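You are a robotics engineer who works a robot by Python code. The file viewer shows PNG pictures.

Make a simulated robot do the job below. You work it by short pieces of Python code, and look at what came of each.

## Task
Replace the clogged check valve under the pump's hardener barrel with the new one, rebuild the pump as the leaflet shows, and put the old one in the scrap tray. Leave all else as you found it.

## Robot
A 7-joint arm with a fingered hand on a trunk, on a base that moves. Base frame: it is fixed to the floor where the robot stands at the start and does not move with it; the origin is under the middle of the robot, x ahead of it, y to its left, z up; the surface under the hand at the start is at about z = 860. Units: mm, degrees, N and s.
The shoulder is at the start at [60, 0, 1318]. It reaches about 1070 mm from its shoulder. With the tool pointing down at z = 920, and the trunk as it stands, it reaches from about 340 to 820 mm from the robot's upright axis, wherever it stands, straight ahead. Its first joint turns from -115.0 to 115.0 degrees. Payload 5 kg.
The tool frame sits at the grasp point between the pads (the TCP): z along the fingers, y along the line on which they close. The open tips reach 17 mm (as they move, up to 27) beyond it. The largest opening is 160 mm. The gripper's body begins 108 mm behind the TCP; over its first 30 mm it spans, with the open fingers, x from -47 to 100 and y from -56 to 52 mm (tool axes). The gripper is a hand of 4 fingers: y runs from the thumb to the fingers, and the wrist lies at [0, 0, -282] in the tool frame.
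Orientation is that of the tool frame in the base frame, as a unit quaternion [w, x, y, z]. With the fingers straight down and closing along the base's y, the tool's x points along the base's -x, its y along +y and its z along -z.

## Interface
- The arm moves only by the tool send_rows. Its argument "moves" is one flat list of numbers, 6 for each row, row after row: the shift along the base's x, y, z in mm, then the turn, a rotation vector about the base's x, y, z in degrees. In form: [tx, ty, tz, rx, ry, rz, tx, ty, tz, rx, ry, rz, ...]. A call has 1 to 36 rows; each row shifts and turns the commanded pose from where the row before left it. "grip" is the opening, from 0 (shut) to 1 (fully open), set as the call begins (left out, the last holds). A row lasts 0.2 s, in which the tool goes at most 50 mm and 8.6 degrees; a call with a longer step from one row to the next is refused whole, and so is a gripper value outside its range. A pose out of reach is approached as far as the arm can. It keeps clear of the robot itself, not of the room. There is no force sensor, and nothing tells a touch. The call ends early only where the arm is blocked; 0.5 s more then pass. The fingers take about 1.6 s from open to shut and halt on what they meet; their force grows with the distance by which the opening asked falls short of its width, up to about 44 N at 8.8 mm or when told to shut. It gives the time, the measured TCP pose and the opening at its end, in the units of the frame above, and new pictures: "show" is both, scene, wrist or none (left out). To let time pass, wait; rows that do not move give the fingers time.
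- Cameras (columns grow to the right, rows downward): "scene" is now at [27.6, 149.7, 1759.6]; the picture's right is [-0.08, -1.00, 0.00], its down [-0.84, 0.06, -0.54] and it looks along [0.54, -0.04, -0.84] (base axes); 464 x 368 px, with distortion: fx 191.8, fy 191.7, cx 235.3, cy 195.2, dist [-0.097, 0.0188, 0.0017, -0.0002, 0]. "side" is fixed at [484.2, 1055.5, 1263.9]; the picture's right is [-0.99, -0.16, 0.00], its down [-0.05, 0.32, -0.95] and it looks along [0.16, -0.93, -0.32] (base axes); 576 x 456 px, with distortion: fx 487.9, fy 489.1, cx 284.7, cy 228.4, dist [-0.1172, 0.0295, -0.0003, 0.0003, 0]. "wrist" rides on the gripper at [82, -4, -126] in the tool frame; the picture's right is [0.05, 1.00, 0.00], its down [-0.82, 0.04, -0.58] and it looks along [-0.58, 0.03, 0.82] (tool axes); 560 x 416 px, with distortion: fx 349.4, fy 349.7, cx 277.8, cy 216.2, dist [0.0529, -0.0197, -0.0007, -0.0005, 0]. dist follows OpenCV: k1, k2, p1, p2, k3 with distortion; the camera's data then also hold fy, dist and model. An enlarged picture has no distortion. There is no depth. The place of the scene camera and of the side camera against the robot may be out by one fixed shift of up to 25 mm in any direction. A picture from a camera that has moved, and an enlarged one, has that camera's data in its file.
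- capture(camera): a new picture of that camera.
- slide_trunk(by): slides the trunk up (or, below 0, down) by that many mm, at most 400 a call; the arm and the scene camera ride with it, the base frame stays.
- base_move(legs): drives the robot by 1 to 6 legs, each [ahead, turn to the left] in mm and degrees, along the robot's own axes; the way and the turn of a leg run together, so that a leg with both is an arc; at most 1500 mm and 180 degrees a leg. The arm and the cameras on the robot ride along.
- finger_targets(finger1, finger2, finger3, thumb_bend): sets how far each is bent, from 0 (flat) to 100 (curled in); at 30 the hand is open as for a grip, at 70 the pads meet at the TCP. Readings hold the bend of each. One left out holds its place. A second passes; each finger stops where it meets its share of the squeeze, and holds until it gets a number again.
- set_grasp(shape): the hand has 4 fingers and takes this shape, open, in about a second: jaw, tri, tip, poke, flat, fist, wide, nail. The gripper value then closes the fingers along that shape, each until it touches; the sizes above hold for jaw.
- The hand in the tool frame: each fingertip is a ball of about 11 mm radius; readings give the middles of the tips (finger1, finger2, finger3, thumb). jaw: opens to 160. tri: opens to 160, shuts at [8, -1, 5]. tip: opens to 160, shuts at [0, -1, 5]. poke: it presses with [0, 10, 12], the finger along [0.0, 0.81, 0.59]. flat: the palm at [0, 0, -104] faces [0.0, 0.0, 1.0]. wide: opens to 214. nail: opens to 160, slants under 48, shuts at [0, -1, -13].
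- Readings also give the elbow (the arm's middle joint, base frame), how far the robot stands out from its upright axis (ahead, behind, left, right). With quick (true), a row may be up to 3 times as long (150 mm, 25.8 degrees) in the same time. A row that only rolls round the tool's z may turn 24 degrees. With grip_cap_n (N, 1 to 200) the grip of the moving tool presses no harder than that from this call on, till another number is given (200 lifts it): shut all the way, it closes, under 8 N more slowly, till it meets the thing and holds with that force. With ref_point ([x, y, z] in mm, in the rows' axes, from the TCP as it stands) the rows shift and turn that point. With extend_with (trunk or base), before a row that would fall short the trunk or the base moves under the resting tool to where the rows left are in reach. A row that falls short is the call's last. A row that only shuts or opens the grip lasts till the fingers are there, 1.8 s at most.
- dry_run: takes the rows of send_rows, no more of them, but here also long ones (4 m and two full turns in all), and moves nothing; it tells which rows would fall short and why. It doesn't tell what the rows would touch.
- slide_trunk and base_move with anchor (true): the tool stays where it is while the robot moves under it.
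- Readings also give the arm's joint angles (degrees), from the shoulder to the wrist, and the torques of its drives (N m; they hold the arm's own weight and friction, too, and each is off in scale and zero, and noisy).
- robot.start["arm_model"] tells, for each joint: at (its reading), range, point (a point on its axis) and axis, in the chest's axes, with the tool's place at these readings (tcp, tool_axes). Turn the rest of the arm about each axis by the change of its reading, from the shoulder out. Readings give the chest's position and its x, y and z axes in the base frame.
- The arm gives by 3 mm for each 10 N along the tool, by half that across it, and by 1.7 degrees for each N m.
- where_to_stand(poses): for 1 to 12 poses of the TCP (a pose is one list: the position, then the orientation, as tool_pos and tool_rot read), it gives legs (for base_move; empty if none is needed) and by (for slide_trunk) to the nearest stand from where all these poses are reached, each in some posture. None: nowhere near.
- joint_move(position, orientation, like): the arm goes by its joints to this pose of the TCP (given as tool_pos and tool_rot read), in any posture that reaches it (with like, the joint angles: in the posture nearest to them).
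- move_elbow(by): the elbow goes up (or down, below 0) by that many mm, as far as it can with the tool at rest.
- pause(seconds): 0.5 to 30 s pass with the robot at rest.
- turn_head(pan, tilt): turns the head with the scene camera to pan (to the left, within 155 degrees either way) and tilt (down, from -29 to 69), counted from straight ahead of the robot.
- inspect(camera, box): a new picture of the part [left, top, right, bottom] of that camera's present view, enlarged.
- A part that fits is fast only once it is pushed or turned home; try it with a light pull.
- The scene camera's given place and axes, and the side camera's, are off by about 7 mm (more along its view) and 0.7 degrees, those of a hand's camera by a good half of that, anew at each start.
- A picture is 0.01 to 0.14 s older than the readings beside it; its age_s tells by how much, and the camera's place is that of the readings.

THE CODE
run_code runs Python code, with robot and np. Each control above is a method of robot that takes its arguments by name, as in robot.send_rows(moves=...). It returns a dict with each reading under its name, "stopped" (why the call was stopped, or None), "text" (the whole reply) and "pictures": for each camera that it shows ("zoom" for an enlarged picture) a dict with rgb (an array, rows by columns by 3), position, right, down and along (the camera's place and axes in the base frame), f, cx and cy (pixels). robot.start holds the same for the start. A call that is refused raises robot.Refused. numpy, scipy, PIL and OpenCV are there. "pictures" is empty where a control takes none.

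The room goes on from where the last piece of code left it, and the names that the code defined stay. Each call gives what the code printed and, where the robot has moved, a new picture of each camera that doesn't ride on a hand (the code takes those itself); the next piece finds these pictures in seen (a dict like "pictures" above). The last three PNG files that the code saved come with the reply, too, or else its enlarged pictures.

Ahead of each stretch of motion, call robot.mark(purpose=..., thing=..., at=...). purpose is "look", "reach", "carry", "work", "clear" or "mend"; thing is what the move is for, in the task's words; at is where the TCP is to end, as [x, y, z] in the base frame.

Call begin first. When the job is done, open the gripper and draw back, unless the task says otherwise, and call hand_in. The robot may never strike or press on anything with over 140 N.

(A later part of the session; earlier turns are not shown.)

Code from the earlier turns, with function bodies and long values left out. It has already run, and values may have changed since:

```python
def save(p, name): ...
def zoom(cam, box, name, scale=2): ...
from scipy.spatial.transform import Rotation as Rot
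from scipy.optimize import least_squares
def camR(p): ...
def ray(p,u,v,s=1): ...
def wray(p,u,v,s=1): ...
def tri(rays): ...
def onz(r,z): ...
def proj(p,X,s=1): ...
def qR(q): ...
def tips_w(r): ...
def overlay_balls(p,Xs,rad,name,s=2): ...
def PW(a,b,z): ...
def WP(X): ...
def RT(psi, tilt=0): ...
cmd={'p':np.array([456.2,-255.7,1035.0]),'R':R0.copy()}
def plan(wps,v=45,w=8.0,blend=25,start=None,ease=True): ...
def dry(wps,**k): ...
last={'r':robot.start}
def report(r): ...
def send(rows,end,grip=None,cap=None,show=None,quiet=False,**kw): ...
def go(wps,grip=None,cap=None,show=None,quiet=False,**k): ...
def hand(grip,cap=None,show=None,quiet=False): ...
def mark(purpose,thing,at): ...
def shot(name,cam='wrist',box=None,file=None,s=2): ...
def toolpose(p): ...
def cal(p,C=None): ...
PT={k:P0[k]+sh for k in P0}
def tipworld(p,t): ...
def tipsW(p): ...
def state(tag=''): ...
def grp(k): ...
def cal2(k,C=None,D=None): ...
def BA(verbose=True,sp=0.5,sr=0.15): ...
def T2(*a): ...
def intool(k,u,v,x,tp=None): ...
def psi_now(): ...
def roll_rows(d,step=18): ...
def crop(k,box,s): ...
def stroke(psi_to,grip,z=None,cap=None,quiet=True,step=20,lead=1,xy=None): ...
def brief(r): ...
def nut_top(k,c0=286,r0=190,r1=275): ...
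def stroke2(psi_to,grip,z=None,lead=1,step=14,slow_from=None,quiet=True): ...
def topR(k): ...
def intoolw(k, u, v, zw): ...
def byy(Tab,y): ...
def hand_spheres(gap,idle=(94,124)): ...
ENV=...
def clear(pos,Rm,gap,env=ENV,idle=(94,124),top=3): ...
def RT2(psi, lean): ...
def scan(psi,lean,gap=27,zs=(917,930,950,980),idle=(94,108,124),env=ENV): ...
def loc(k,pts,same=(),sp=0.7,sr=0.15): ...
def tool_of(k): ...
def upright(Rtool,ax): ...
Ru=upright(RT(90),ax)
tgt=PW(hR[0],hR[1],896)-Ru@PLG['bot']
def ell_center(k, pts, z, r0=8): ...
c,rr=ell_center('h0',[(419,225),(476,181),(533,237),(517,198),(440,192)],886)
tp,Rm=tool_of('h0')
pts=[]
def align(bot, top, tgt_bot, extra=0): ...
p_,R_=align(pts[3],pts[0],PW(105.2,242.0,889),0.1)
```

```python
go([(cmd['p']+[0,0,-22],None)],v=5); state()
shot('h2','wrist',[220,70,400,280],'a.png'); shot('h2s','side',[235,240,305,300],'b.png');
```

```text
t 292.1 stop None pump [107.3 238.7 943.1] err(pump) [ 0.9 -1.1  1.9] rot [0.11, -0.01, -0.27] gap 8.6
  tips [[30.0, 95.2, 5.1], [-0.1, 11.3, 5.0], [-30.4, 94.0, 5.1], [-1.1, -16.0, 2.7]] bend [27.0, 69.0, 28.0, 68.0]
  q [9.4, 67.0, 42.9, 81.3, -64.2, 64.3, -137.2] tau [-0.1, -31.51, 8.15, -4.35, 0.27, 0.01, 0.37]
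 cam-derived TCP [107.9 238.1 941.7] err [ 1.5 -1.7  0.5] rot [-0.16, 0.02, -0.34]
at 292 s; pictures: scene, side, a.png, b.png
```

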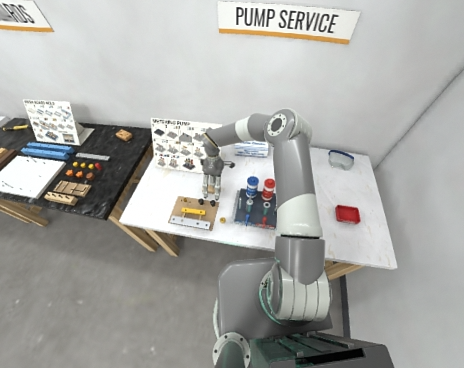

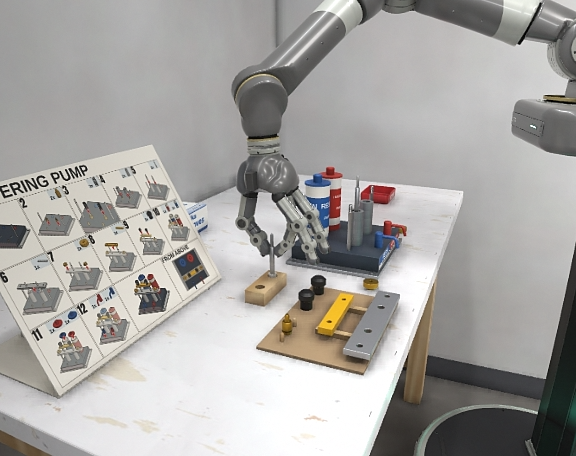

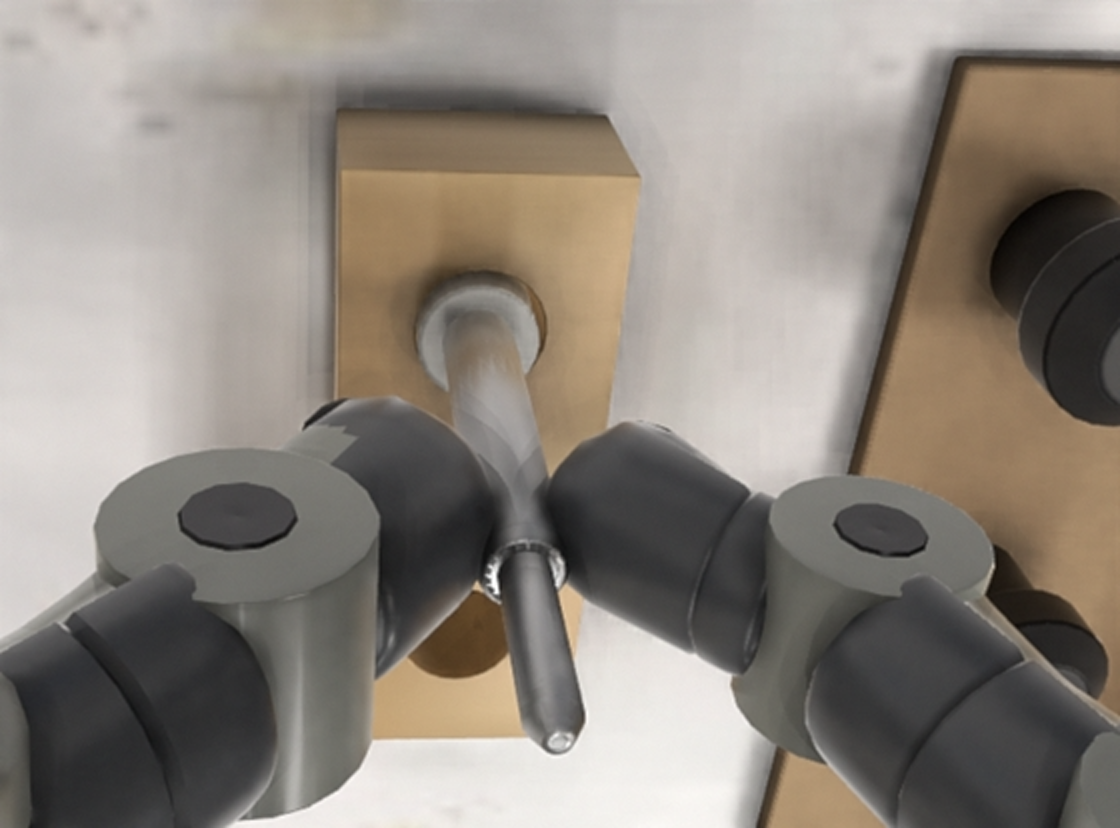

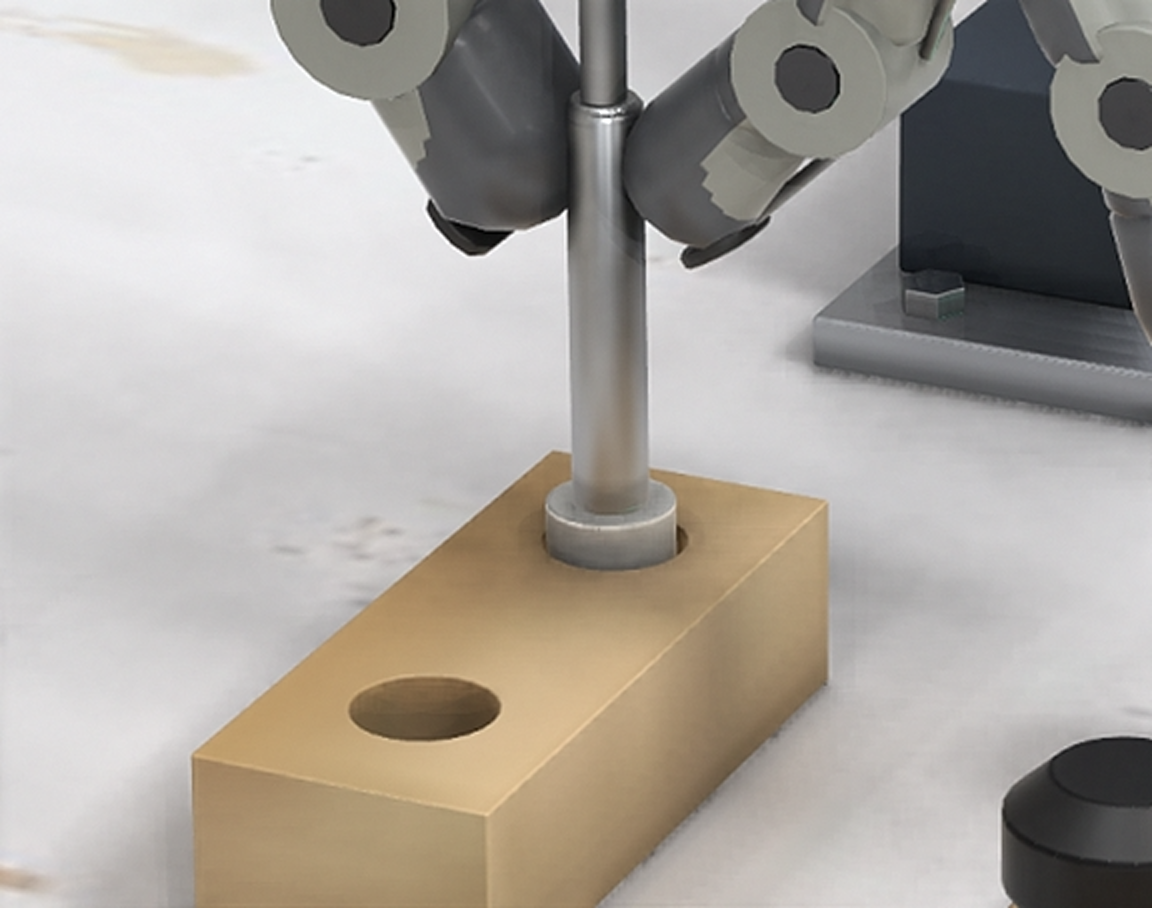

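```python
go([(cmd['p']+[0,0,-3],None)],v=3)
shot('h3s','side',[235,240,305,300],'a.png')
mark('clear','hardener plunger of the pump',cmd['p']+[0,0,70])
hand(0.16); PG_park=dict(cmd)
shot('h4','wrist',[220,70,400,280],'b.png'); shot('h4s','side',[235,240,305,300],'c.png');
```

```text
t 292.6 stop None pump [105.8 239.5 939.2] err(pump) [-0.6 -0.2  1. ] rot [-0.06, -0.03, -0.35] gap 8.6
  tips [[30.0, 95.2, 5.1], [-0.1, 11.3, 5.0], [-30.4, 94.0, 5.1], [-1.1, -16.0, 2.7]] bend [27.0, 69.0, 28.0, 68.0]
  q [9.2, 67.3, 42.8, 81.0, -64.3, 64.2, -137.2] tau [-0.53, -31.54, 8.07, -5.5, 0.21, 0.09, 0.47]
t 294.1 stop None pump [105.8 239.4 939.5] err(pump) [-0.6 -0.4  1.3] rot [0.11, -0.01, -0.27] gap 24.2
  tips [[29.9, 125.0, -12.9], [1.1, 23.8, 6.7], [-29.7, 123.8, -15.6], [0.7, -25.8, 4.1]] bend [2.0, 63.0, 2.0, 64.0]
  q [9.2, 67.2, 42.9, 81.1, -64.3, 64.2, -137.2] tau [-0.73, -31.01, 8.13, -5.43, 0.24, 0.05, 0.4]
at 294 s; pictures: scene, side, a.png, b.png, c.png
```

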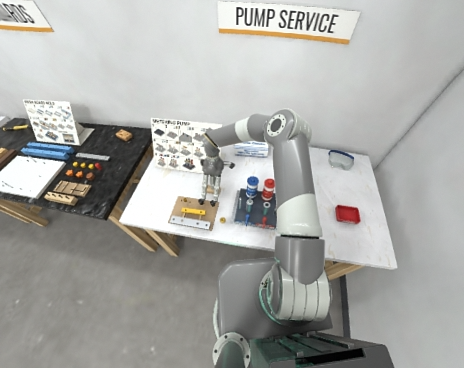

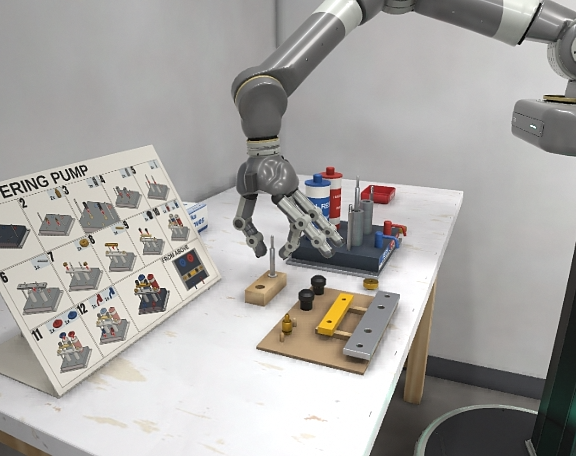

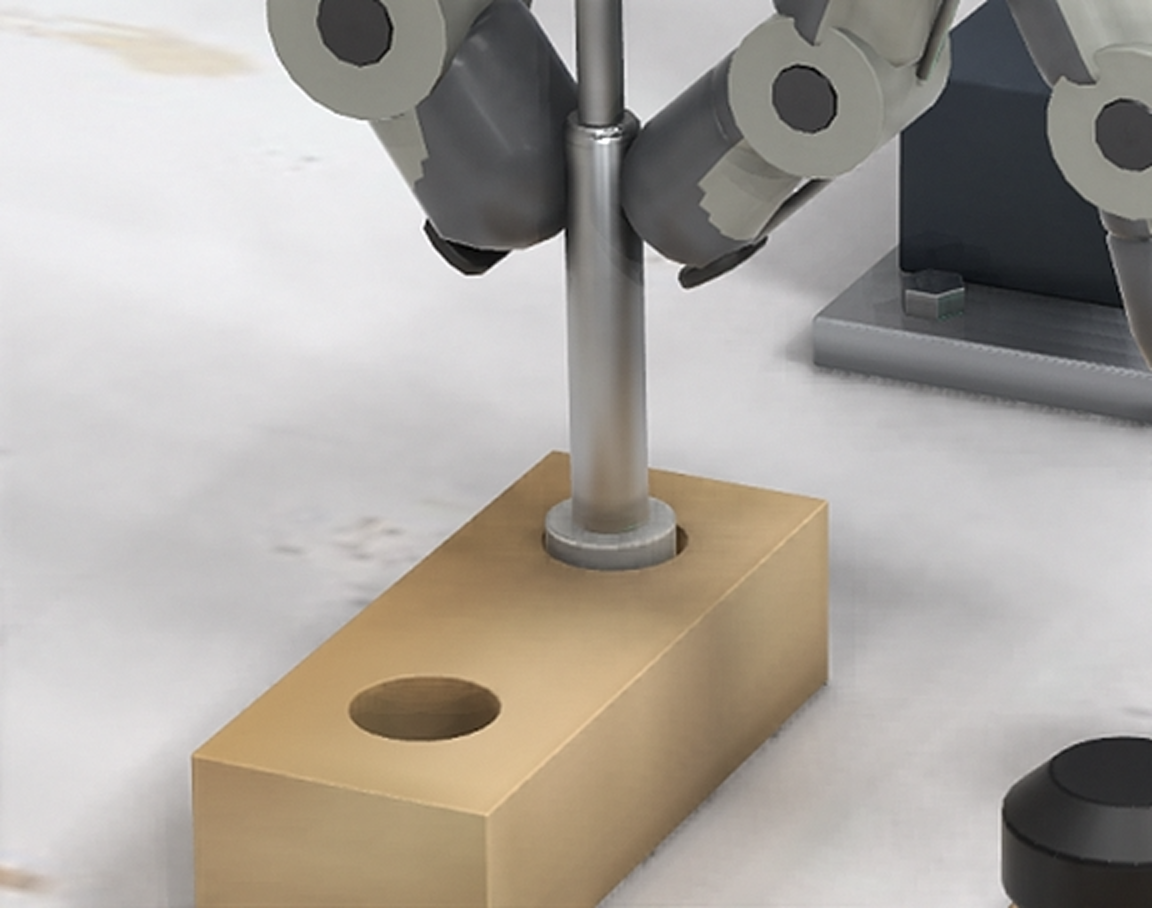

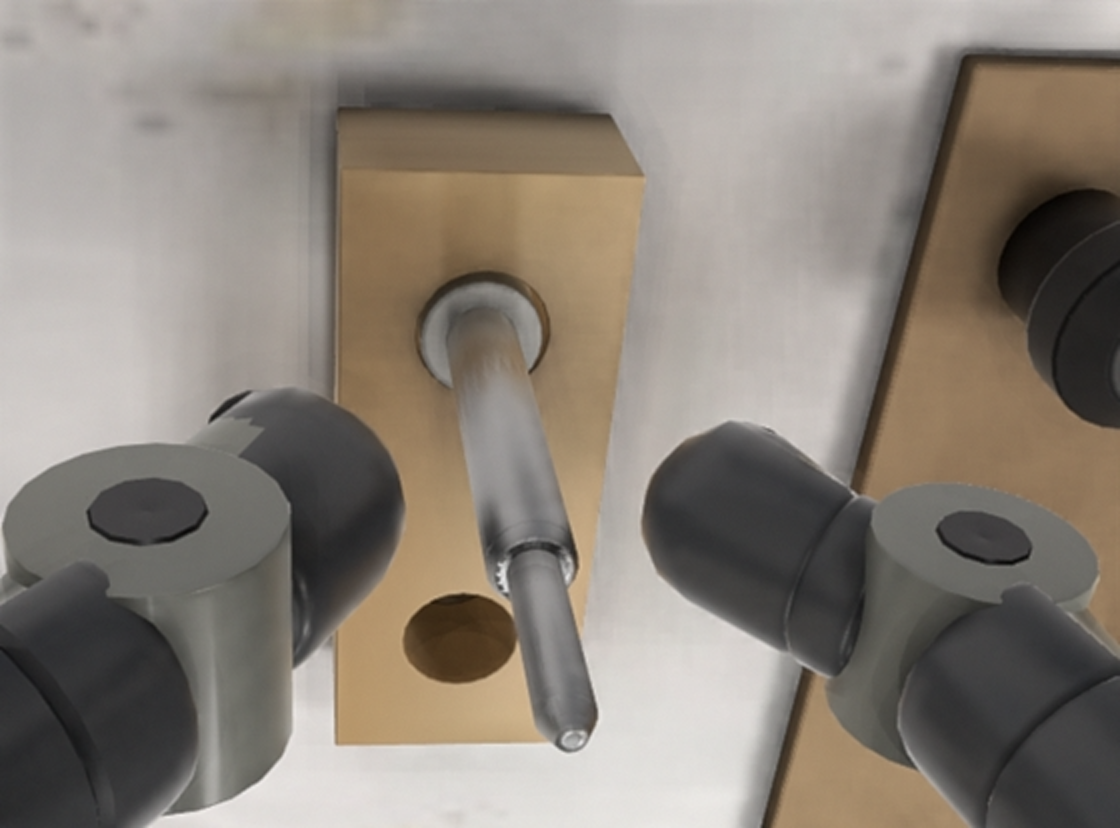

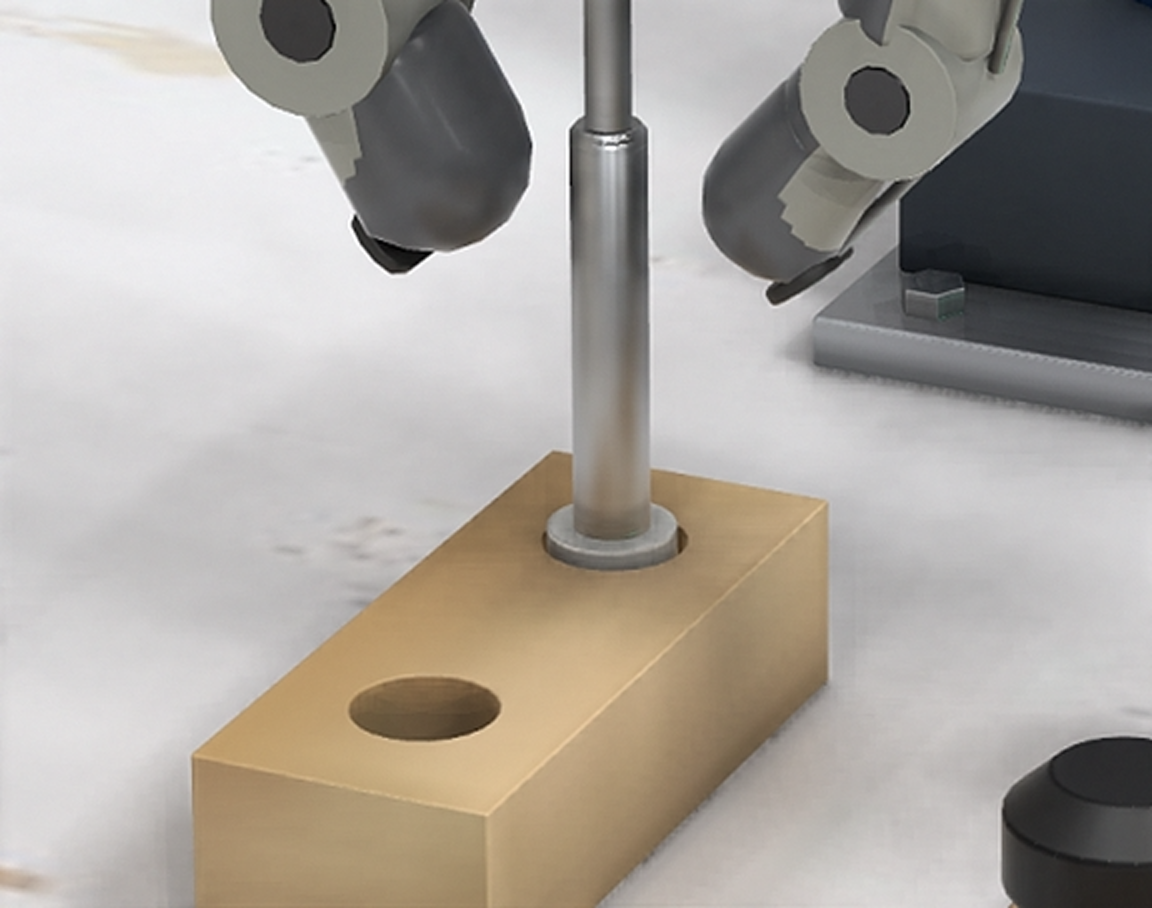

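```python
def RT3(psi,lean=0,th=0):
    ax=np.array([0,np.sin(np.radians(th)),-np.cos(np.radians(th))])
    R=RT(psi)@Rot.from_euler('y',-lean,degrees=True).as_matrix()
    return R@Rot.from_euler('x',-th,degrees=True).as_matrix()
R=RT3(90,0,4.7); print(np.round(R@np.array([0,np.sin(np.radians(4.7)),-np.cos(np.radians(4.7))]),3).tolist())
def scan3(psi,lean,th,gap,zs,env=ENV,c=(0,-42),idle=(94,108,124)):
    res=sorted(sum([clear((c[0],c[1],z),RT3(psi,lean,th),gap,env,idle) for z in zs],[])); seen_=set(); o=[]
    for x in res:
        if x[1] not in seen_: seen_.add(x[1]); o.append(x)
    return o[:3]
for psi in (120,124,127,130,133):
    print(psi,'barrel',scan3(psi,0,2.7,42,(970,985,1000,1030)))
for psi in (124,127,130,133):
    for lean in (0,-4): print(psi,lean,'valve',scan3(psi,lean,3.6,27,(917,930,950,980)))
dry([(cmd['p']+[0,0,70],None),(PW(60,150,1110),RT3(100,0,3)),(PW(0,-42,1100),RT3(127,0,2.7)),(PW(0,-42,970),None),(PW(0,-42,917),RT3(130,-4,3.6))])
```

```text
[0.0, -0.0, 1.0]
120 barrel [(1.0, 'lidR', 'th'), (3.9, 'resR', 'th'), (14.2, 'lidB', 'th')]
124 barrel [(6.2, 'lidR', 'th'), (9.2, 'resR', 'th'), (13.8, 'lidB', 'th')]
127 barrel [(10.1, 'lidR', 'th'), (13.1, 'resR', 'th'), (14.2, 'lidB', 'th')]
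130 barrel [(13.7, 'lidR', 'th'), (15.1, 'lidB', 'th'), (16.7, 'resR', 'th')]
133 barrel [(15.3, 'lidB', 'th'), (17.3, 'lidR', 'th'), (18.1, 'resB', 'th')]
124 0 valve [(4.6, 'tieR', 'idle'), (5.5, 'lidR', 'palm'), (7.0, 'spR3', 'idle')]
124 -4 valve [(4.5, 'spR3', 'idle'), (7.7, 'spR', 'f2'), (8.7, 'tieR', 'idle')]
127 0 valve [(2.7, 'tieR', 'idle'), (6.1, 'lidR', 'palm'), (10.4, 'spR', 'f2')]
127 -4 valve [(6.6, 'tieR', 'idle'), (8.3, 'spR3', 'idle'), (9.9, 'spR', 'f2')]
130 0 valve [(0.9, 'tieR', 'idle'), (6.8, 'lidR', 'palm'), (11.7, 'resR', 'palm')]
130 -4 valve [(4.7, 'tieR', 'idle'), (12.0, 'spR', 'f2'), (12.4, 'spR3', 'idle')]
133 0 valve [(-0.7, 'tieR', 'idle'), (7.6, 'lidR', 'palm'), (12.4, 'resR', 'palm')]
133 -4 valve [(2.9, 'tieR', 'idle'), (13.7, 'spR', 'f2'), (14.4, 'lidR', 'cam')]
2 every row is in reach
fingertips at the last pose, as now bent (base frame): [[371.0, -126.0, 942.0], [448.0, -59.0, 913.0], [346.0, -72.0, 939.0], [494.0, -37.0, 913.0]]
at 294 s; pictures: scene, side
```

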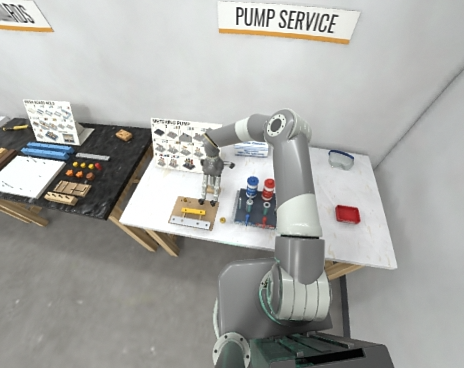

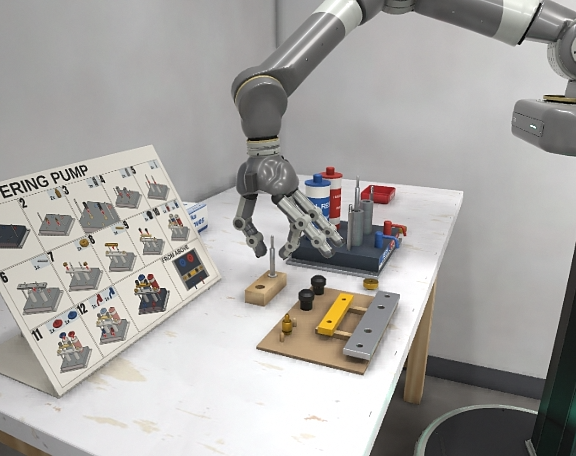

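```python
RB=RT3(127,0,2.7)
mark('reach','hardener barrel of the pump',PW(0,-42.4,970))
go([(cmd['p']+[0,0,45],None,18),(cmd['p']+[0,0,90],None,40),(PW(70,150,1105),RT3(98,0,3.5)),(PW(0,-42.4,1100),RT3(124,0,2.7)),(PW(0,-42.4,1040),RB,25),(PW(0,-42.4,998),RB,20)],blend=[5,30,40,30,5],grip=0.27); state()
shot('b0',file='a.png'); shot('b0s','side',[295,130,415,250],'b.png');
```

```text
t 297.6 stop None pump [   4.9  -35.5 1084.3] err(pump) [ 4.9  6.9 86.3] rot [0.06, -0.59, -3.43] gap 40.6
  tips [[30.5, 125.0, -14.5], [0.3, 32.1, 6.8], [-29.7, 123.8, -15.6], [0.5, -34.0, 5.0]] bend [1.0, 59.0, 2.0, 60.0]
  q [68.4, 64.5, 84.1, 125.0, -95.9, 87.0, -172.5] tau [-0.46, -19.67, 10.87, -2.59, 0.3, 0.16, 0.42]
 cam-derived TCP [   6.9  -35.5 1083.4] err [ 6.9  6.9 85.4] rot [0.04, -0.66, -3.47]
at 298 s; pictures: scene, side, a.png, b.png
```

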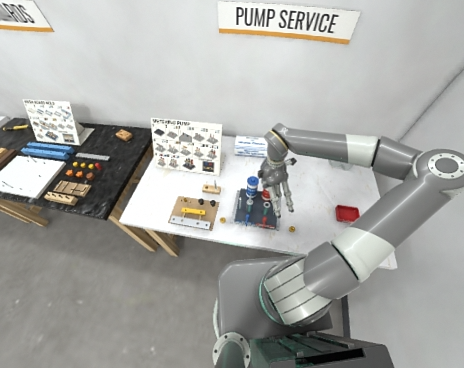

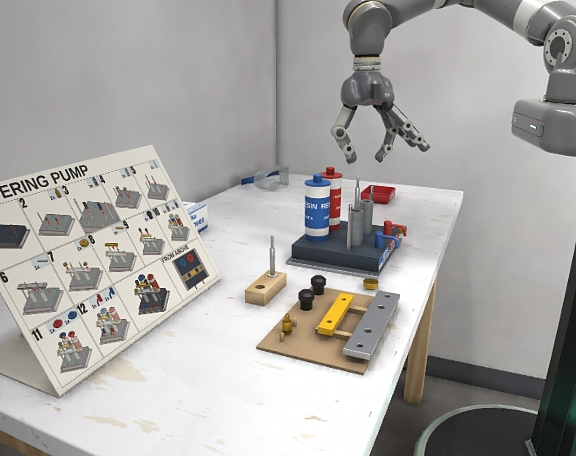

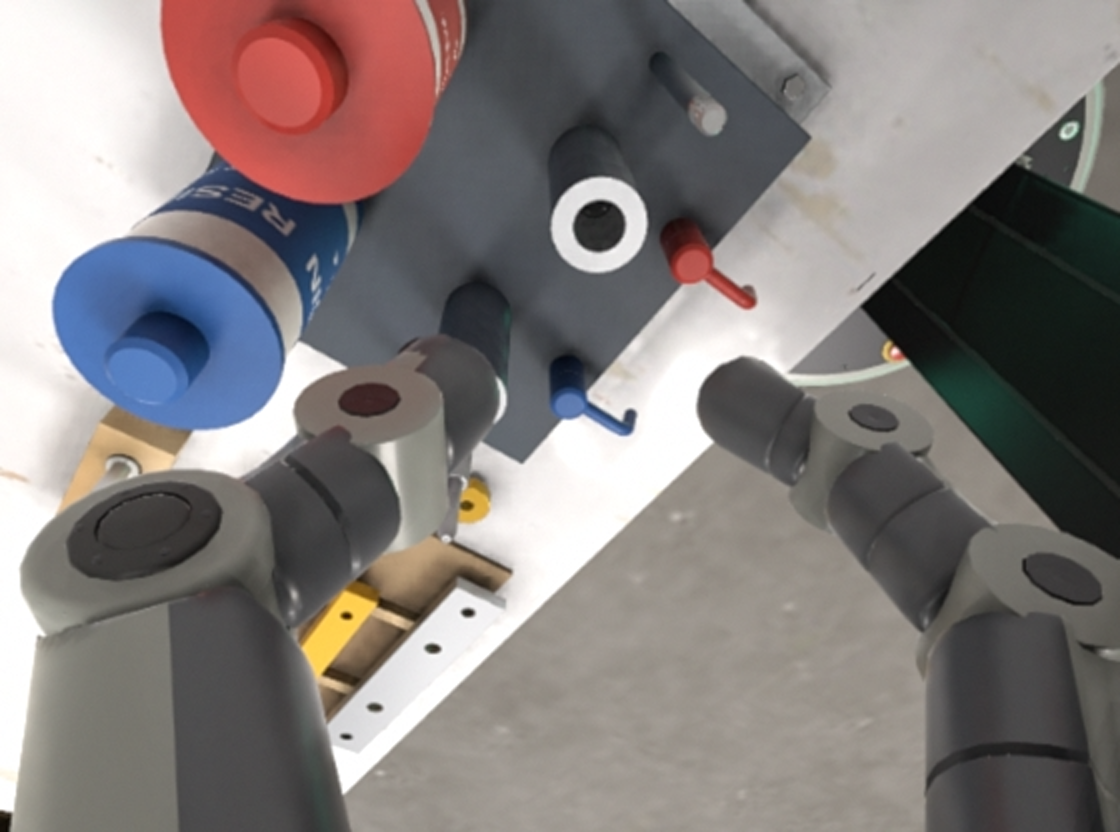

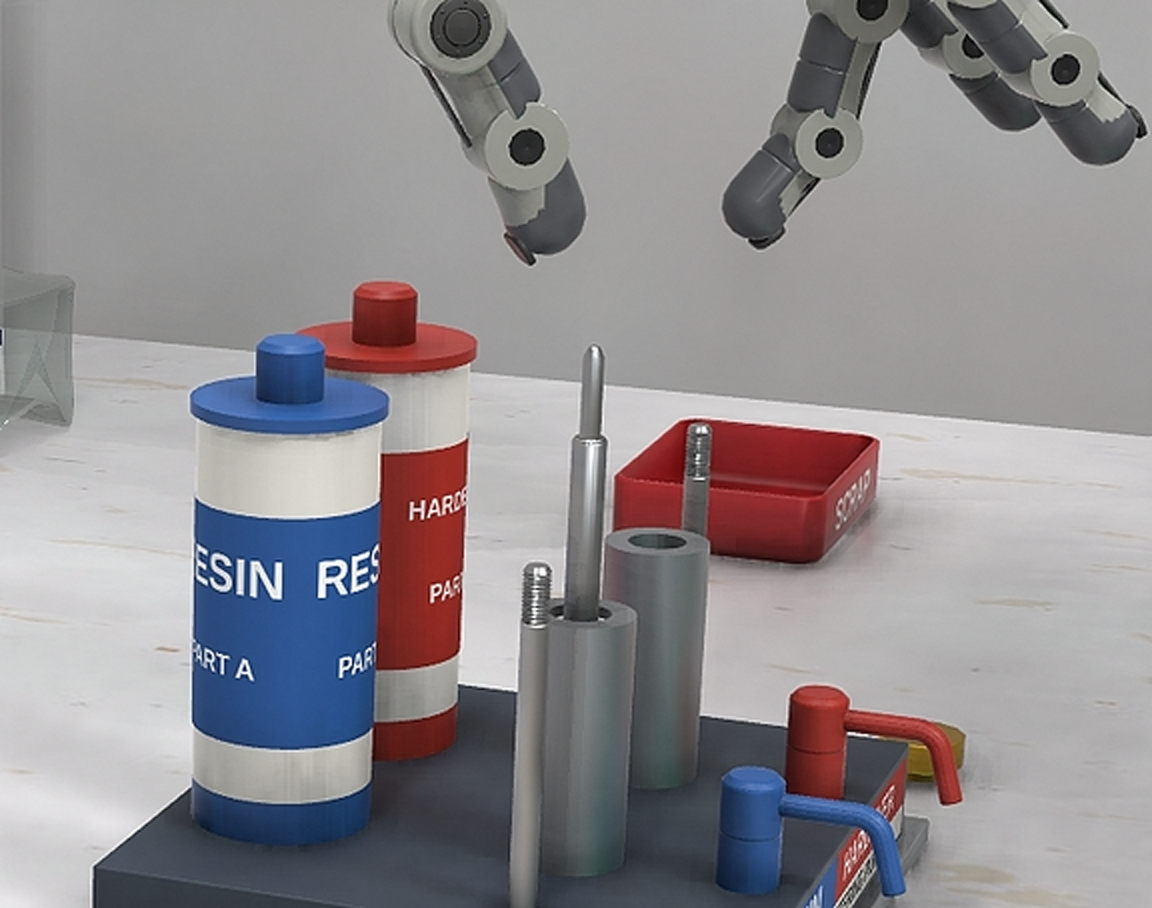

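```python
print(last['r']['text'])
AM=robot.start['arm_model']; Q0=np.array(AM['at']); PTS=np.array(AM['point']); AXS=np.array(AM['axis']); RNG=np.array(AM['range'])
TR=np.array(AM['tool_axes']).T; TP=np.array(AM['tcp']); CH=np.array([0,0,1317.4])
def fk(q,joints=False):
    R=np.eye(3); t=np.zeros(3); J=[]
    for i in range(7):
        J.append(R@PTS[i]+t+CH)
        Ri=Rot.from_rotvec(AXS[i]/np.linalg.norm(AXS[i])*np.radians(q[i]-Q0[i])).as_matrix()
        t=R@(PTS[i]-Ri@PTS[i])+t; R=R@Ri
    return (R@TP+t+CH,R@TR,J) if joints else (R@TP+t+CH,R@TR)
print(fk(last['r']['joint angles'])[0],last['r']['tool_pos'])
def ik(p,R,q0,w=0.002,qref=None):
    qref=q0 if qref is None else qref
    def res(q):
        a,b=fk(q); return np.r_[a-p,np.degrees(Rot.from_matrix(b@R.T).as_rotvec())*5,w*(q-qref)]
    s=least_squares(res,np.clip(q0,RNG[:,0]+.1,RNG[:,1]-.1),bounds=(RNG[:,0],RNG[:,1])); return s.x,np.linalg.norm(s.fun[:6])
rng=np.random.default_rng(0)
for z in (970,917):
    print(z); S=[]
    for i in range(40):
        q0=np.array([rng.uniform(-40,60),rng.uniform(10,70),rng.uniform(-60,60),125,rng.uniform(-160,160),rng.uniform(-100,100),rng.uniform(-170,170)])
        q,e=ik(PW(0,-42,z),RT3(127,0,2.7),q0)
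        if e<0.5: S.append(np.r_[q,fk(q,True)[2][3]])
    S=np.array(sorted(S,key=lambda s:(s[5]>0,s[2]))); print(np.round(S))
```

```text
time: 297.6
tool_pos: [476.3, -42.1, 1084.3]
tool_rot: [0.017, 0.814, -0.581, -0.009]
finger_gap: 40.6
shape: tip
bend: [1.0, 59.0, 2.0, 60.0]
fingertips: [[30.5, 125.0, -14.5], [0.3, 32.1, 6.8], [-29.7, 123.8, -15.6], [0.5, -34.0, 5.0]]
joint angles: [68.4, 64.5, 84.1, 125.0, -95.9, 87.0, -172.5]
joint torques: [-0.46, -19.67, 10.87, -2.59, 0.3, 0.16, 0.42]
elbow: [228.6, -308.4, 1481.8]
out of reach, approached as far as the arm can: row 12 (row 12: joint 7 at its end (1 is at the shoulder); short by 11.0 mm and 2.0 degrees)
joints allow a turn about the tool's z of: [360.0, 0.0]
trunk travel left (down, up): [-927.0, 63.0]
robot x, y, heading: [-1.3, 2.3, -0.0]
stands out: [563.0, 302.0, 345.0, 399.0]
chest position: [0.9, 1.0, 1318.1]
chest axes: [[1.0, 0.0, -0.0002], [0.0, 1.0, -0.0001], [0.0002, 0.0001, 1.0]]
head pan, tilt: [-4.4, 57.1]
[ 476.   -42.5 1083.8] [476.3, -42.1, 1084.3]
970
[[ -22.   40.  -31.  125. -129.  -32.  -56.  324.   85. 1590.]
 [  -2.   36.   -8.  125. -164.  -25.  -30.  318.    2. 1608.]
 [  -2.   36.   -8.  125. -164.  -25.  -30.  318.    2. 1608.]
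 [  17.   36.   13.  125.  164.  -27.   -1.  311.  -69. 1606.]
 [  17.   36.   13.  125.  164.  -27.   -1.  311.  -69. 1606.]
 [  17.   36.   13.  125.  164.  -27.   -1.  311.  -69. 1606.]
 [  17.   36.   13.  125.  164.  -27.   -1.  311.  -69. 1606.]
 [  21.   37.   17.  125.  159.  -28.    4.  309.  -82. 1604.]
 [  32.   40.   29.  125.  144.  -33.   19.  303. -128. 1593.]
 [  33.   40.   30.  125.  143.  -34.   20.  302. -133. 1591.]
 [  46.   47.   46.  125.  130.  -45.   35.  291. -199. 1559.]
 [  48.   49.   48.  125.  128.  -47.   38.  288. -211. 1551.]
 [  62.   67.   67.  125.  119.  -72.   53.  263. -303. 1452.]
 [ -48.   63.  -63.  125.   60.   63.   75.  321.  240. 1477.]
 [ -42.   55.  -55.  125.   55.   52.   82.  324.  197. 1523.]
 [ -34.   47.  -45.  125.   48.   42.   92.  325.  146. 1561.]
 [ -30.   44.  -40.  125.   43.   38.   97.  325.  123. 1574.]
 [ -28.   43.  -38.  125.   42.   37.   99.  325.  115. 1578.]
 [ -22.   41.  -31.  125.   34.   32.  107.  324.   86. 1590.]
 [ -22.   40.  -31.  125.   34.   32.  107.  324.   85. 1590.]
 [ -14.   38.  -22.  125.   22.   28.  119.  322.   49. 1601.]
 [  -9.   37.  -16.  125.   15.   27.  126.  321.   31. 1604.]
 [   0.   36.   -6.  125.   -0.   25.  140.  318.   -5. 1609.]
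 [   1.   36.   -5.  125.   -1.   25.  141.  317.   -7. 1609.]
 [   3.   36.   -3.  125.   -5.   25.  144.  317.  -14. 1609.]
 [   4.   36.   -2.  125.   -7.   25.  146.  316.  -19. 1609.]
 [  12.   36.    7.  125.  -20.   26.  158.  313.  -48. 1609.]
 [  13.   36.    8.  125.  -22.   26.  159.  313.  -52. 1608.]
 [  17.   36.   12.  125.  -29.   27.  165.  311.  -66. 1607.]
 [  22.   37.   19.  125.  -38.   29.  172.  308.  -89. 1603.]
 [  22.   37.   19.  125.  -38.   29.  172.  308.  -89. 1603.]
 [  39.   43.   38.  125.  -64.   38. -172.  297. -163. 1579.]
 [  39.   43.   38.  125.  -64.   38. -172.  297. -163. 1579.]
 [  39.   43.   38.  125.  -64.   38. -172.  297. -163. 1579.]
 [  39.   43.   38.  125.  -64.   38. -172.  297. -163. 1579.]
 [  41.   44.   40.  125.  -66.   40. -171.  296. -171. 1575.]
 [  42.   45.   41.  125.  -68.   41. -170.  295. -178. 1571.]
 [  45.   46.   44.  125.  -72.   43. -169.  292. -192. 1564.]
 [  60.   64.   64.  125.  -97.   67. -166.  268. -290. 1472.]]
917
[[ -59.  105.  -80.  123.  -39. -110.  -52.  284.  299. 1210.]
 [ -34.   56.  -43.  123.  -98.  -42.  -75.  355.  163. 1511.]
 [ -20.   48.  -28.  123. -120.  -28.  -67.  359.   87. 1551.]
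 [ -16.   47.  -24.  123. -127.  -25.  -62.  359.   69. 1557.]
 [  -8.   45.  -15.  123. -143.  -21.  -50.  357.   32. 1566.]
 [  -3.   44.   -9.  123. -157.  -19.  -39.  356.    7. 1569.]
 [  -1.   44.   -8.  123. -161.  -19.  -36.  356.    2. 1570.]
 [  -0.   44.   -6.  123. -164.  -19.  -33.  355.   -4. 1571.]
 [  -0.   44.   -6.  123. -164.  -19.  -33.  355.   -4. 1571.]
 [  -0.   44.   -6.  123. -164.  -19.  -33.  355.   -4. 1571.]
 [  12.   44.    7.  123.  164.  -19.   -4.  350.  -56. 1570.]
 [  12.   44.    7.  123.  164.  -19.   -4.  350.  -56. 1570.]
 [  12.   44.    7.  123.  164.  -19.   -4.  350.  -56. 1570.]
 [  12.   44.    7.  123.  164.  -19.   -4.  350.  -56. 1570.]
 [  16.   44.   12.  123.  154.  -21.    6.  347.  -76. 1568.]
 [  19.   45.   15.  123.  148.  -22.   11.  346.  -88. 1566.]
 [  26.   46.   22.  123.  137.  -27.   22.  340. -121. 1559.]
 [  39.   52.   37.  123.  122.  -38.   38.  326. -187. 1531.]
 [  52.   62.   52.  123.  114.  -55.   49.  303. -260. 1475.]
 [ -33.   55.  -43.  123.   60.   41.   84.  355.  160. 1513.]
 [ -32.   55.  -42.  123.   59.   40.   85.  356.  154. 1517.]
 [ -22.   49.  -30.  123.   49.   30.   97.  359.   97. 1547.]
 [ -17.   47.  -25.  123.   43.   26.  103.  359.   75. 1555.]
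 [ -15.   46.  -23.  123.   40.   25.  106.  359.   66. 1558.]
 [  -9.   45.  -16.  123.   27.   21.  118.  358.   35. 1565.]
 [  -8.   45.  -15.  123.   26.   21.  119.  357.   33. 1566.]
 [  -8.   45.  -15.  123.   26.   21.  119.  357.   33. 1566.]
 [  -6.   44.  -13.  123.   22.   20.  123.  357.   24. 1567.]
 [   8.   43.    2.  123.  -15.   19.  157.  352.  -38. 1571.]
 [  10.   43.    4.  123.  -20.   19.  161.  351.  -46. 1571.]
 [  15.   44.   10.  123.  -33.   20.  172.  348.  -69. 1569.]
 [  25.   46.   21.  123.  -55.   26. -172.  341. -117. 1560.]
 [  25.   46.   21.  123.  -55.   26. -172.  341. -117. 1560.]
 [  25.   46.   21.  123.  -55.   26. -172.  341. -117. 1560.]
 [  25.   46.   21.  123.  -55.   26. -172.  341. -117. 1560.]
 [  25.   46.   21.  123.  -55.   26. -172.  341. -117. 1560.]
 [  30.   47.   26.  123.  -63.   29. -168.  337. -137. 1553.]
 [  30.   47.   26.  123.  -63.   29. -168.  337. -137. 1553.]
 [  34.   49.   31.  123.  -70.   33. -164.  332. -159. 1545.]
 [  41.   53.   39.  123.  -80.   40. -161.  323. -197. 1525.]]
at 298 s; pictures: none, as the robot has not moved
```

```python
def jac(q):
    p,R=fk(q); J=np.zeros((6,7))
    for i in range(7):
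        d=np.array(q,float); d[i]+=0.01; a,b=fk(d); J[:3,i]=(a-p)/0.01; J[3:,i]=np.degrees(Rot.from_matrix(b@R.T).as_rotvec())/0.01
    return J
def simrows(q,wps,start):
    rows,_=plan(wps,start=start); p,R=start['p'].copy(),start['R'].copy(); q=np.array(q,float); out=[]
    for r in rows:
        p=p+r[:3]; R=Rot.from_rotvec(np.radians(r[3:])).as_matrix()@R
        for it in range(3):
            a,b=fk(q); e=np.r_[p-a,np.degrees(Rot.from_matrix(R@b.T).as_rotvec())]; q=q+np.linalg.pinv(jac(q))@e
        out.append(q.copy())
    return np.array(out)
# check the model of the arm's own choice on a past move
qq=simrows([52.9,30.7,60.2,125.6,-52.4,52.4,-146.1],[(PW(-2,0,985),None)],{'p':PW(0,0,1100),'R':RT(90)}); print('model',qq[-1],'real [39 42.4 43 126.5 -66.5 38.6 -127.8]')
qq=simrows([24.8,40.6,40.3,121.4,-57.8,40.7,-171.6],[(PW(0,87.4,1002),RT(35))],{'p':PW(0,87.4,1002),'R':RT(135)}); print('model',qq[-1],'real about [2.5 33.5 14 121.6 -25 30.7 -90]')
qs=np.array(last['r']['joint angles'])
for zg in (1130,1180):
    qg,e=ik(PW(0,-42.4,zg),RB,np.array([45,30,55,125,140,-55,25.])); print(zg,qg,e)
    tr=[]
    for t in np.linspace(0,1,11):
        p,R=fk(qs+(qg-qs)*t); tr.append(np.r_[WP(p),np.degrees(np.arccos(-R[2,2])),clear(WP(p),R,42)[0][0]])
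    print(np.round(tr))
```

```text
model [  39.1   42.6   43.2  126.5  -67.2   38.8 -127.6] real [39 42.4 43 126.5 -66.5 38.6 -127.8]
model [  8.8  34.9  21.5 121.4 -34.7  32.6 -86. ] real about [2.5 33.5 14 121.6 -25 30.7 -90]
1130 [ 60.9  28.5  64.2 124.3 161.  -59.5  18.9] 4.80642705961594e-05
[[   5.  -36. 1084.    2.   47.]
 [ -45.   39. 1098.   18.   28.]
 [ -63.  115. 1135.   35.   80.]
 [ -41.  175. 1179.   48.  114.]
 [  16.  207. 1213.   56.  147.]
 [  87.  201. 1226.   58.  164.]
 [ 146.  157. 1214.   54.  170.]
 [ 171.   90. 1186.   44.  145.]
 [ 149.   20. 1153.   31.   90.]
 [  86.  -29. 1131.   15.   66.]
 [   0.  -42. 1130.    3.   86.]]
1180 [ 71.2  29.9  78.1 121.9 164.  -70.1  23.3] 8.752449827168155e-05
[[   5.  -36. 1084.    2.   47.]
 [ -36.   44. 1107.   19.   36.]
 [ -45.  121. 1155.   36.   98.]
 [ -13.  180. 1211.   50.  145.]
 [  51.  205. 1258.   59.  184.]
 [ 125.  189. 1281.   62.  204.]
 [ 182.  137. 1275.   59.  212.]
 [ 199.   68. 1246.   49.  201.]
 [ 168.    3. 1209.   34.  147.]
 [  95.  -37. 1182.   17.  118.]
 [   0.  -42. 1180.    3.  128.]]
at 298 s; pictures: none, as the robot has not moved
```

```python
RV=RT3(127,-4,3.6)
def test(qinit):
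    qg,e=ik(PW(0,-42.4,1130),RB,np.array(qinit,float)); print('goal',qg,round(e,2),'elbow',fk(qg,True)[2][3])
    tr=[]
    for t in np.linspace(0,1,11):
        p,R=fk(qs+(qg-qs)*t); tr.append(np.r_[WP(p),np.degrees(np.arccos(-R[2,2])),clear(WP(p),R,42)[0][0]])
    print(np.round(tr).T)
    st={'p':PW(0,-42.4,1130),'R':RB}; q=qg
    legs={'barrel':[(PW(0,-42,970),RB)],'park':[(PW(0,-42,1130),None),(PW(-45,232,1100),None),(PW(-45,232,935),None)],
    'spring':[(PW(-45,232,1100),None),(PW(0,-42,1100),RV),(PW(0,-42,945),None)],'peg':[(PW(0,-42,1100),None),(PW(6,417,1080),RT3(100,-4,3.6)),(PW(6,417,900),None)],
    'valve':[(PW(6,417,1080),None),(PW(0,-42,1100),RV),(PW(0,-42,917),None)],'tray':[(PW(0,-42,1100),None),(PW(-20,-440,1050),None),(PW(-20,-440,900),None)],
    'new':[(PW(-20,-440,1100),None),(PW(8,392,1100),RT3(100,-4,3.6)),(PW(8,392,890),None)],'ins':[(PW(8,392,1100),None),(PW(0,-42,1100),RV),(PW(0,-42,917),None)],
    'plate':[(PW(0,-42,1100),None),(PW(-117,327,1100),RT(90)),(PW(-117,327,885),None)],'plate2':[(PW(-117,327,1100),None),(PW(0,0,1100),None),(PW(0,0,985),None)],
    'nutL':[(PW(0,0,1100),None),(PW(0,88,1100),None),(PW(0,88,1003),RT(147)),(PW(0,88,1003),RT(33))],'nutRp':[(PW(0,88,1100),None),(PW(-60,-190,1100),RT(80)),(PW(-60,-190,879),None)],'nutR':[(PW(-60,-190,1030),None),(PW(0,-88,1030),RT(147)),(PW(0,-88,1003),RT(33))]}
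    for k,w in legs.items():
        qq=simrows(q,w,st); q=qq[-1]; st=plan(w,start=st)[1]
        print(k,np.round(q),'j5',np.round([qq[:,4].min(),qq[:,4].max()]),'j6',np.round([qq[:,5].min(),qq[:,5].max()]),'j7',np.round([qq[:,6].min(),qq[:,6].max()]))
test([-30,25,-45,122,-125,-55,-55])
```

```text
goal [ -44.4   24.6  -57.4  124.2 -139.   -55.4  -37.4] 0.0 elbow [ 211.8  102.3 1660.5]
[[   5.   27.   44.   57.   68.   75.   77.   72.   58.   34.    0.]
 [ -36.  -15.   -3.    4.    7.    7.    5.    1.   -8.  -22.  -42.]
 [1084. 1018.  968.  936.  922.  925.  945.  979. 1024. 1076. 1130.]
 [   2.    6.   11.   15.   17.   17.   16.   13.    9.    4.    3.]
 [  47.    3.  -27.  -37.  -34.  -36.  -25.  -25.  -13.   37.   86.]]
barrel [ -27.   43.  -37.  125. -122.  -36.  -61.] j5 [-137. -122.] j6 [-52. -36.] j7 [-61. -41.]
park [ -55.   53.  -34.  109. -120.  -43.  -22.] j5 [-138. -120.] j6 [-59. -38.] j7 [-58.  -8.]
spring [ -28.   46.  -34.  125. -123.  -29.  -60.] j5 [-139. -122.] j6 [-59. -29.] j7 [-60.  -7.]
peg [ -57.   75.  -38.   64. -117.  -70.   39.] j5 [-138. -117.] j6 [-82. -32.] j7 [-57.  45.]
valve [ -25.   49.  -31.  124. -120.  -26.  -64.] j5 [-137. -117.] j6 [-82. -26.] j7 [-64.  45.]
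tray [  27.   57.  -31.  109. -119.  -31. -109.] j5 [-138. -119.] j6 [-48. -29.] j7 [-109.  -43.]
new [ -57.   75.  -39.   69. -115.  -67.   34.] j5 [-138. -115.] j6 [-82. -33.] j7 [-107.   42.]
ins [ -26.   49.  -32.  124. -118.  -26.  -65.] j5 [-136. -116.] j6 [-83. -26.] j7 [-65.  42.]
plate [ -71.   62.  -37.  105. -107.  -42.   20.] j5 [-137. -107.] j6 [-61. -29.] j7 [-62.  37.]
plate2 [ -39.   44.  -45.  126. -111.  -40.  -26.] j5 [-125. -108.] j6 [-60. -40.] j7 [-26.  38.]
nutL [ -54.   48.  -52.  121. -107.  -50.   46.] j5 [-125. -107.] j6 [-54. -42.] j7 [-45.  46.]
nutRp [  7.  50. -22. 131. -87. -19. -80.] j5 [-131.  -87.] j6 [-58. -19.] j7 [-80.  55.]
nutR [ -30.   41.  -49.  128. -112.  -42.   20.] j5 [-134.  -95.] j6 [-42. -20.] j7 [-72.  20.]
at 298 s; pictures: none, as the robot has not moved
```

```python
test([70,50,80,124,145,-75,30])
test([66,40,73,124,152,-68,25])
```

```text
goal [ 69.6  44.8  80.1 124.3 148.3 -73.7  38. ] 0.0 elbow [ 193.  -246.3 1587.4]
[[   5.  -35.  -46.  -19.   39.  109.  166.  188.  163.   95.    0.]
 [ -36.   48.  127.  187.  215.  205.  161.   98.   33.  -17.  -42.]
 [1084. 1103. 1148. 1204. 1250. 1270. 1258. 1221. 1174. 1138. 1130.]
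 [   2.   19.   37.   52.   62.   65.   62.   51.   36.   18.    3.]
 [  47.   33.   95.  138.  178.  201.  208.  188.   98.   71.   86.]]
barrel [ 57.  59.  60. 125. 121. -60.  47.] j5 [121. 145.] j6 [-71. -60.] j7 [39. 47.]
park [ 13.  63.  51. 109. 128. -57.  70.] j5 [125. 149.] j6 [-71. -57.] j7 [38. 70.]
spring [ 50.  57.  52. 125. 116. -56.  52.] j5 [116. 149.] j6 [-70. -56.] j7 [42. 69.]
peg [-15.  77.  44.  64. 149. -73.  87.] j5 [120. 161.] j6 [-86. -58.] j7 [41. 90.]
valve [ 46.  58.  47. 124. 112. -52.  53.] j5 [112. 160.] j6 [-86. -52.] j7 [40. 90.]
tray [ 94.  68.  50. 109. 112. -57.  -2.] j5 [112. 144.] j6 [-67. -53.] j7 [-7. 51.]
new [-12.  76.  42.  69. 148. -69.  86.] j5 [115. 162.] j6 [-85. -59.] j7 [-10.  89.]
ins [ 44.  57.  45. 124. 113. -49.  52.] j5 [113. 163.] j6 [-85. -49.] j7 [38. 88.]
plate [-14.  60.  34. 105. 132. -40. 110.] j5 [117. 157.] j6 [-61. -40.] j7 [ 37. 110.]
plate2 [ 38.  42.  42. 126. 134. -38.  71.] j5 [134. 157.] j6 [-59. -38.] j7 [ 62. 110.]
nutL [ 17.  37.  31. 121. 153. -36. 122.] j5 [134. 156.] j6 [-53. -36.] j7 [ 43. 122.]
nutRp [ 37.  47.   8. 131. 106.  -7.  70.] j5 [106. 167.] j6 [-47.  -7.] j7 [ 35. 121.]
nutR [ 37.  33.  27. 128. 154. -30.  96.] j5 [112. 154.] j6 [-46. -14.] j7 [16. 96.]
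goal [ 66.8  36.7  73.7 124.3 153.5 -66.2  29.3] 0.0 elbow [ 189.6 -205.6 1621. ]
[[   5.  -39.  -53.  -29.   28.   98.  156.  180.  157.   92.    0.]
 [ -36.   43.  120.  180.  210.  203.  160.   95.   28.  -22.  -42.]
 [1084. 1101. 1143. 1193. 1234. 1251. 1240. 1207. 1166. 1136. 1130.]
 [   2.   18.   35.   49.   59.   62.   58.   48.   34.   17.    3.]
 [  47.   31.   87.  127.  163.  186.  192.  170.   96.   69.   86.]]
barrel [ 51.  52.  52. 125. 126. -51.  41.] j5 [126. 150.] j6 [-64. -51.] j7 [31. 41.]
park [  9.  59.  46. 109. 132. -52.  65.] j5 [130. 154.] j6 [-66. -52.] j7 [29. 65.]
spring [ 43.  51.  45. 125. 120. -48.  47.] j5 [120. 153.] j6 [-66. -48.] j7 [34. 64.]
peg [-17.  76.  39.  64. 153. -71.  84.] j5 [124. 164.] j6 [-84. -49.] j7 [33. 87.]
valve [ 39.  54.  40. 124. 116. -44.  49.] j5 [116. 164.] j6 [-84. -44.] j7 [34. 87.]
tray [ 88.  62.  42. 109. 117. -48.  -7.] j5 [117. 148.] j6 [-58. -45.] j7 [-14.  46.]
new [-14.  74.  38.  69. 152. -67.  83.] j5 [120. 165.] j6 [-83. -49.] j7 [-17.  86.]
ins [ 38.  53.  39. 124. 116. -43.  48.] j5 [116. 166.] j6 [-84. -43.] j7 [32. 86.]
plate [-16.  59.  30. 105. 135. -37. 107.] j5 [120. 160.] j6 [-58. -37.] j7 [ 32. 107.]
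plate2 [ 34.  40.  37. 126. 138. -35.  66.] j5 [138. 160.] j6 [-57. -35.] j7 [ 57. 106.]
nutL [ 13.  36.  26. 121. 157. -34. 117.] j5 [137. 160.] j6 [-51. -34.] j7 [ 39. 117.]
nutRp [ 33.  47.   4. 131. 121.  -4.  55.] j5 [121. 171.] j6 [-46.  -4.] j7 [ 28. 116.]
nutR [ 33.  32.  22. 128. 159. -28.  91.] j5 [123. 159.] j6 [-43.  -9.] j7 [12. 91.]
at 298 s; pictures: none, as the robot has not moved
```

```python
def Rq(R):
    x,y,z_,w=Rot.from_matrix(R).as_quat(); return [float(w),float(x),float(y),float(z_)]
cmd.update({'p':np.array(last['r']['tool_pos']),'R':qR(last['r']['tool_rot'])})
mark('mend','arm posture, for the hardener barrel',PW(0,-42.4,1150))
r=go([(PW(0,-40,1165),RT3(100,0,2.7))],v=35)
print(r['text'])
qs=np.array(r['joint angles'])
qg,e=ik(PW(0,-42.4,1150),RB,np.array([72,48,83,124,147,-78,40.])); print(qg,e)
tr=[]
for t in np.linspace(0,1,11):
    p,R=fk(qs+(qg-qs)*t); tr.append(np.r_[WP(p),np.degrees(np.arccos(-R[2,2])),clear(WP(p),R,42)[0][0]])
print(np.round(tr).T)
```

```text
t 299.0 stop None pump [  -0.2  -44.1 1163.4] err(pump) [-0.2 -4.1 -1.6] rot [-0.18, -0.06, 0.15] gap 40.6
  tips [[30.5, 125.0, -14.5], [0.3, 32.1, 6.8], [-29.7, 123.8, -15.6], [0.5, -34.0, 5.0]] bend [1.0, 59.0, 2.0, 60.0]
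  q [73.4, 59.9, 93.9, 122.5, -88.6, 94.7, -157.4] tau [-1.04, -16.95, 10.55, -4.0, 0.26, 0.13, 0.34]
time: 299.0
tool_pos: [469.2, -49.1, 1163.4]
tool_rot: [-0.017, -0.679, 0.734, 0.016]
finger_gap: 40.6
shape: tip
bend: [1.0, 59.0, 2.0, 60.0]
fingertips: [[30.5, 125.0, -14.5], [0.3, 32.1, 6.8], [-29.7, 123.8, -15.6], [0.5, -34.0, 5.0]]
joint angles: [73.4, 59.9, 93.9, 122.5, -88.6, 94.7, -157.4]
joint torques: [-1.04, -16.95, 10.55, -4.0, 0.26, 0.13, 0.34]
elbow: [194.2, -307.3, 1513.0]
joints allow a turn about the tool's z of: [330.0, -10.0]
trunk travel left (down, up): [-927.0, 63.0]
robot x, y, heading: [-1.3, 2.3, -0.0]
stands out: [557.0, 302.0, 345.0, 396.0]
chest position: [0.7, 0.6, 1317.5]
chest axes: [[1.0, 0.0, -0.0001], [0.0, 1.0, 0.0001], [0.0001, -0.0001, 1.0]]
head pan, tilt: [-4.4, 57.1]
[ 71.8  46.6  84.8 123.4 149.9 -79.1  40.6] 4.634105102773751e-06
[[  -0.  -33.  -40.  -13.   46.  119.  178.  200.  172.   99.    0.]
 [ -43.   48.  132.  194.  221.  209.  164.  100.   36.  -14.  -42.]
 [1164. 1179. 1223. 1280. 1327. 1345. 1324. 1274. 1213. 1166. 1150.]
 [   3.   20.   39.   55.   67.   71.   67.   55.   39.   19.    3.]
 [ 112.  106.  157.  203.  246.  272.  275.  233.  126.   97.  102.]]
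at 299 s; pictures: scene, side
```

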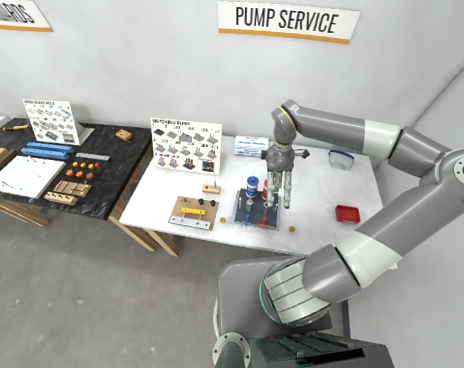

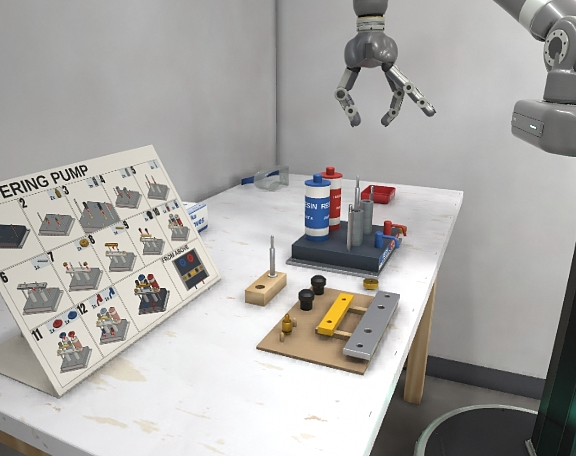

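```python
try:
    r=robot.joint_move(position=[float(x) for x in PW(0,-42.4,1150)],orientation=Rq(RB),like=[float(x) for x in qg])
    last['r']=r; cmd.update({'p':PW(0,-42.4,1150),'R':RB.copy()}); print(r['text']); report(r); state()
except robot.Refused as ex: print('refused',ex)
```

```text
refused it found no way there; nothing moved
at 299 s; pictures: scene, side
```

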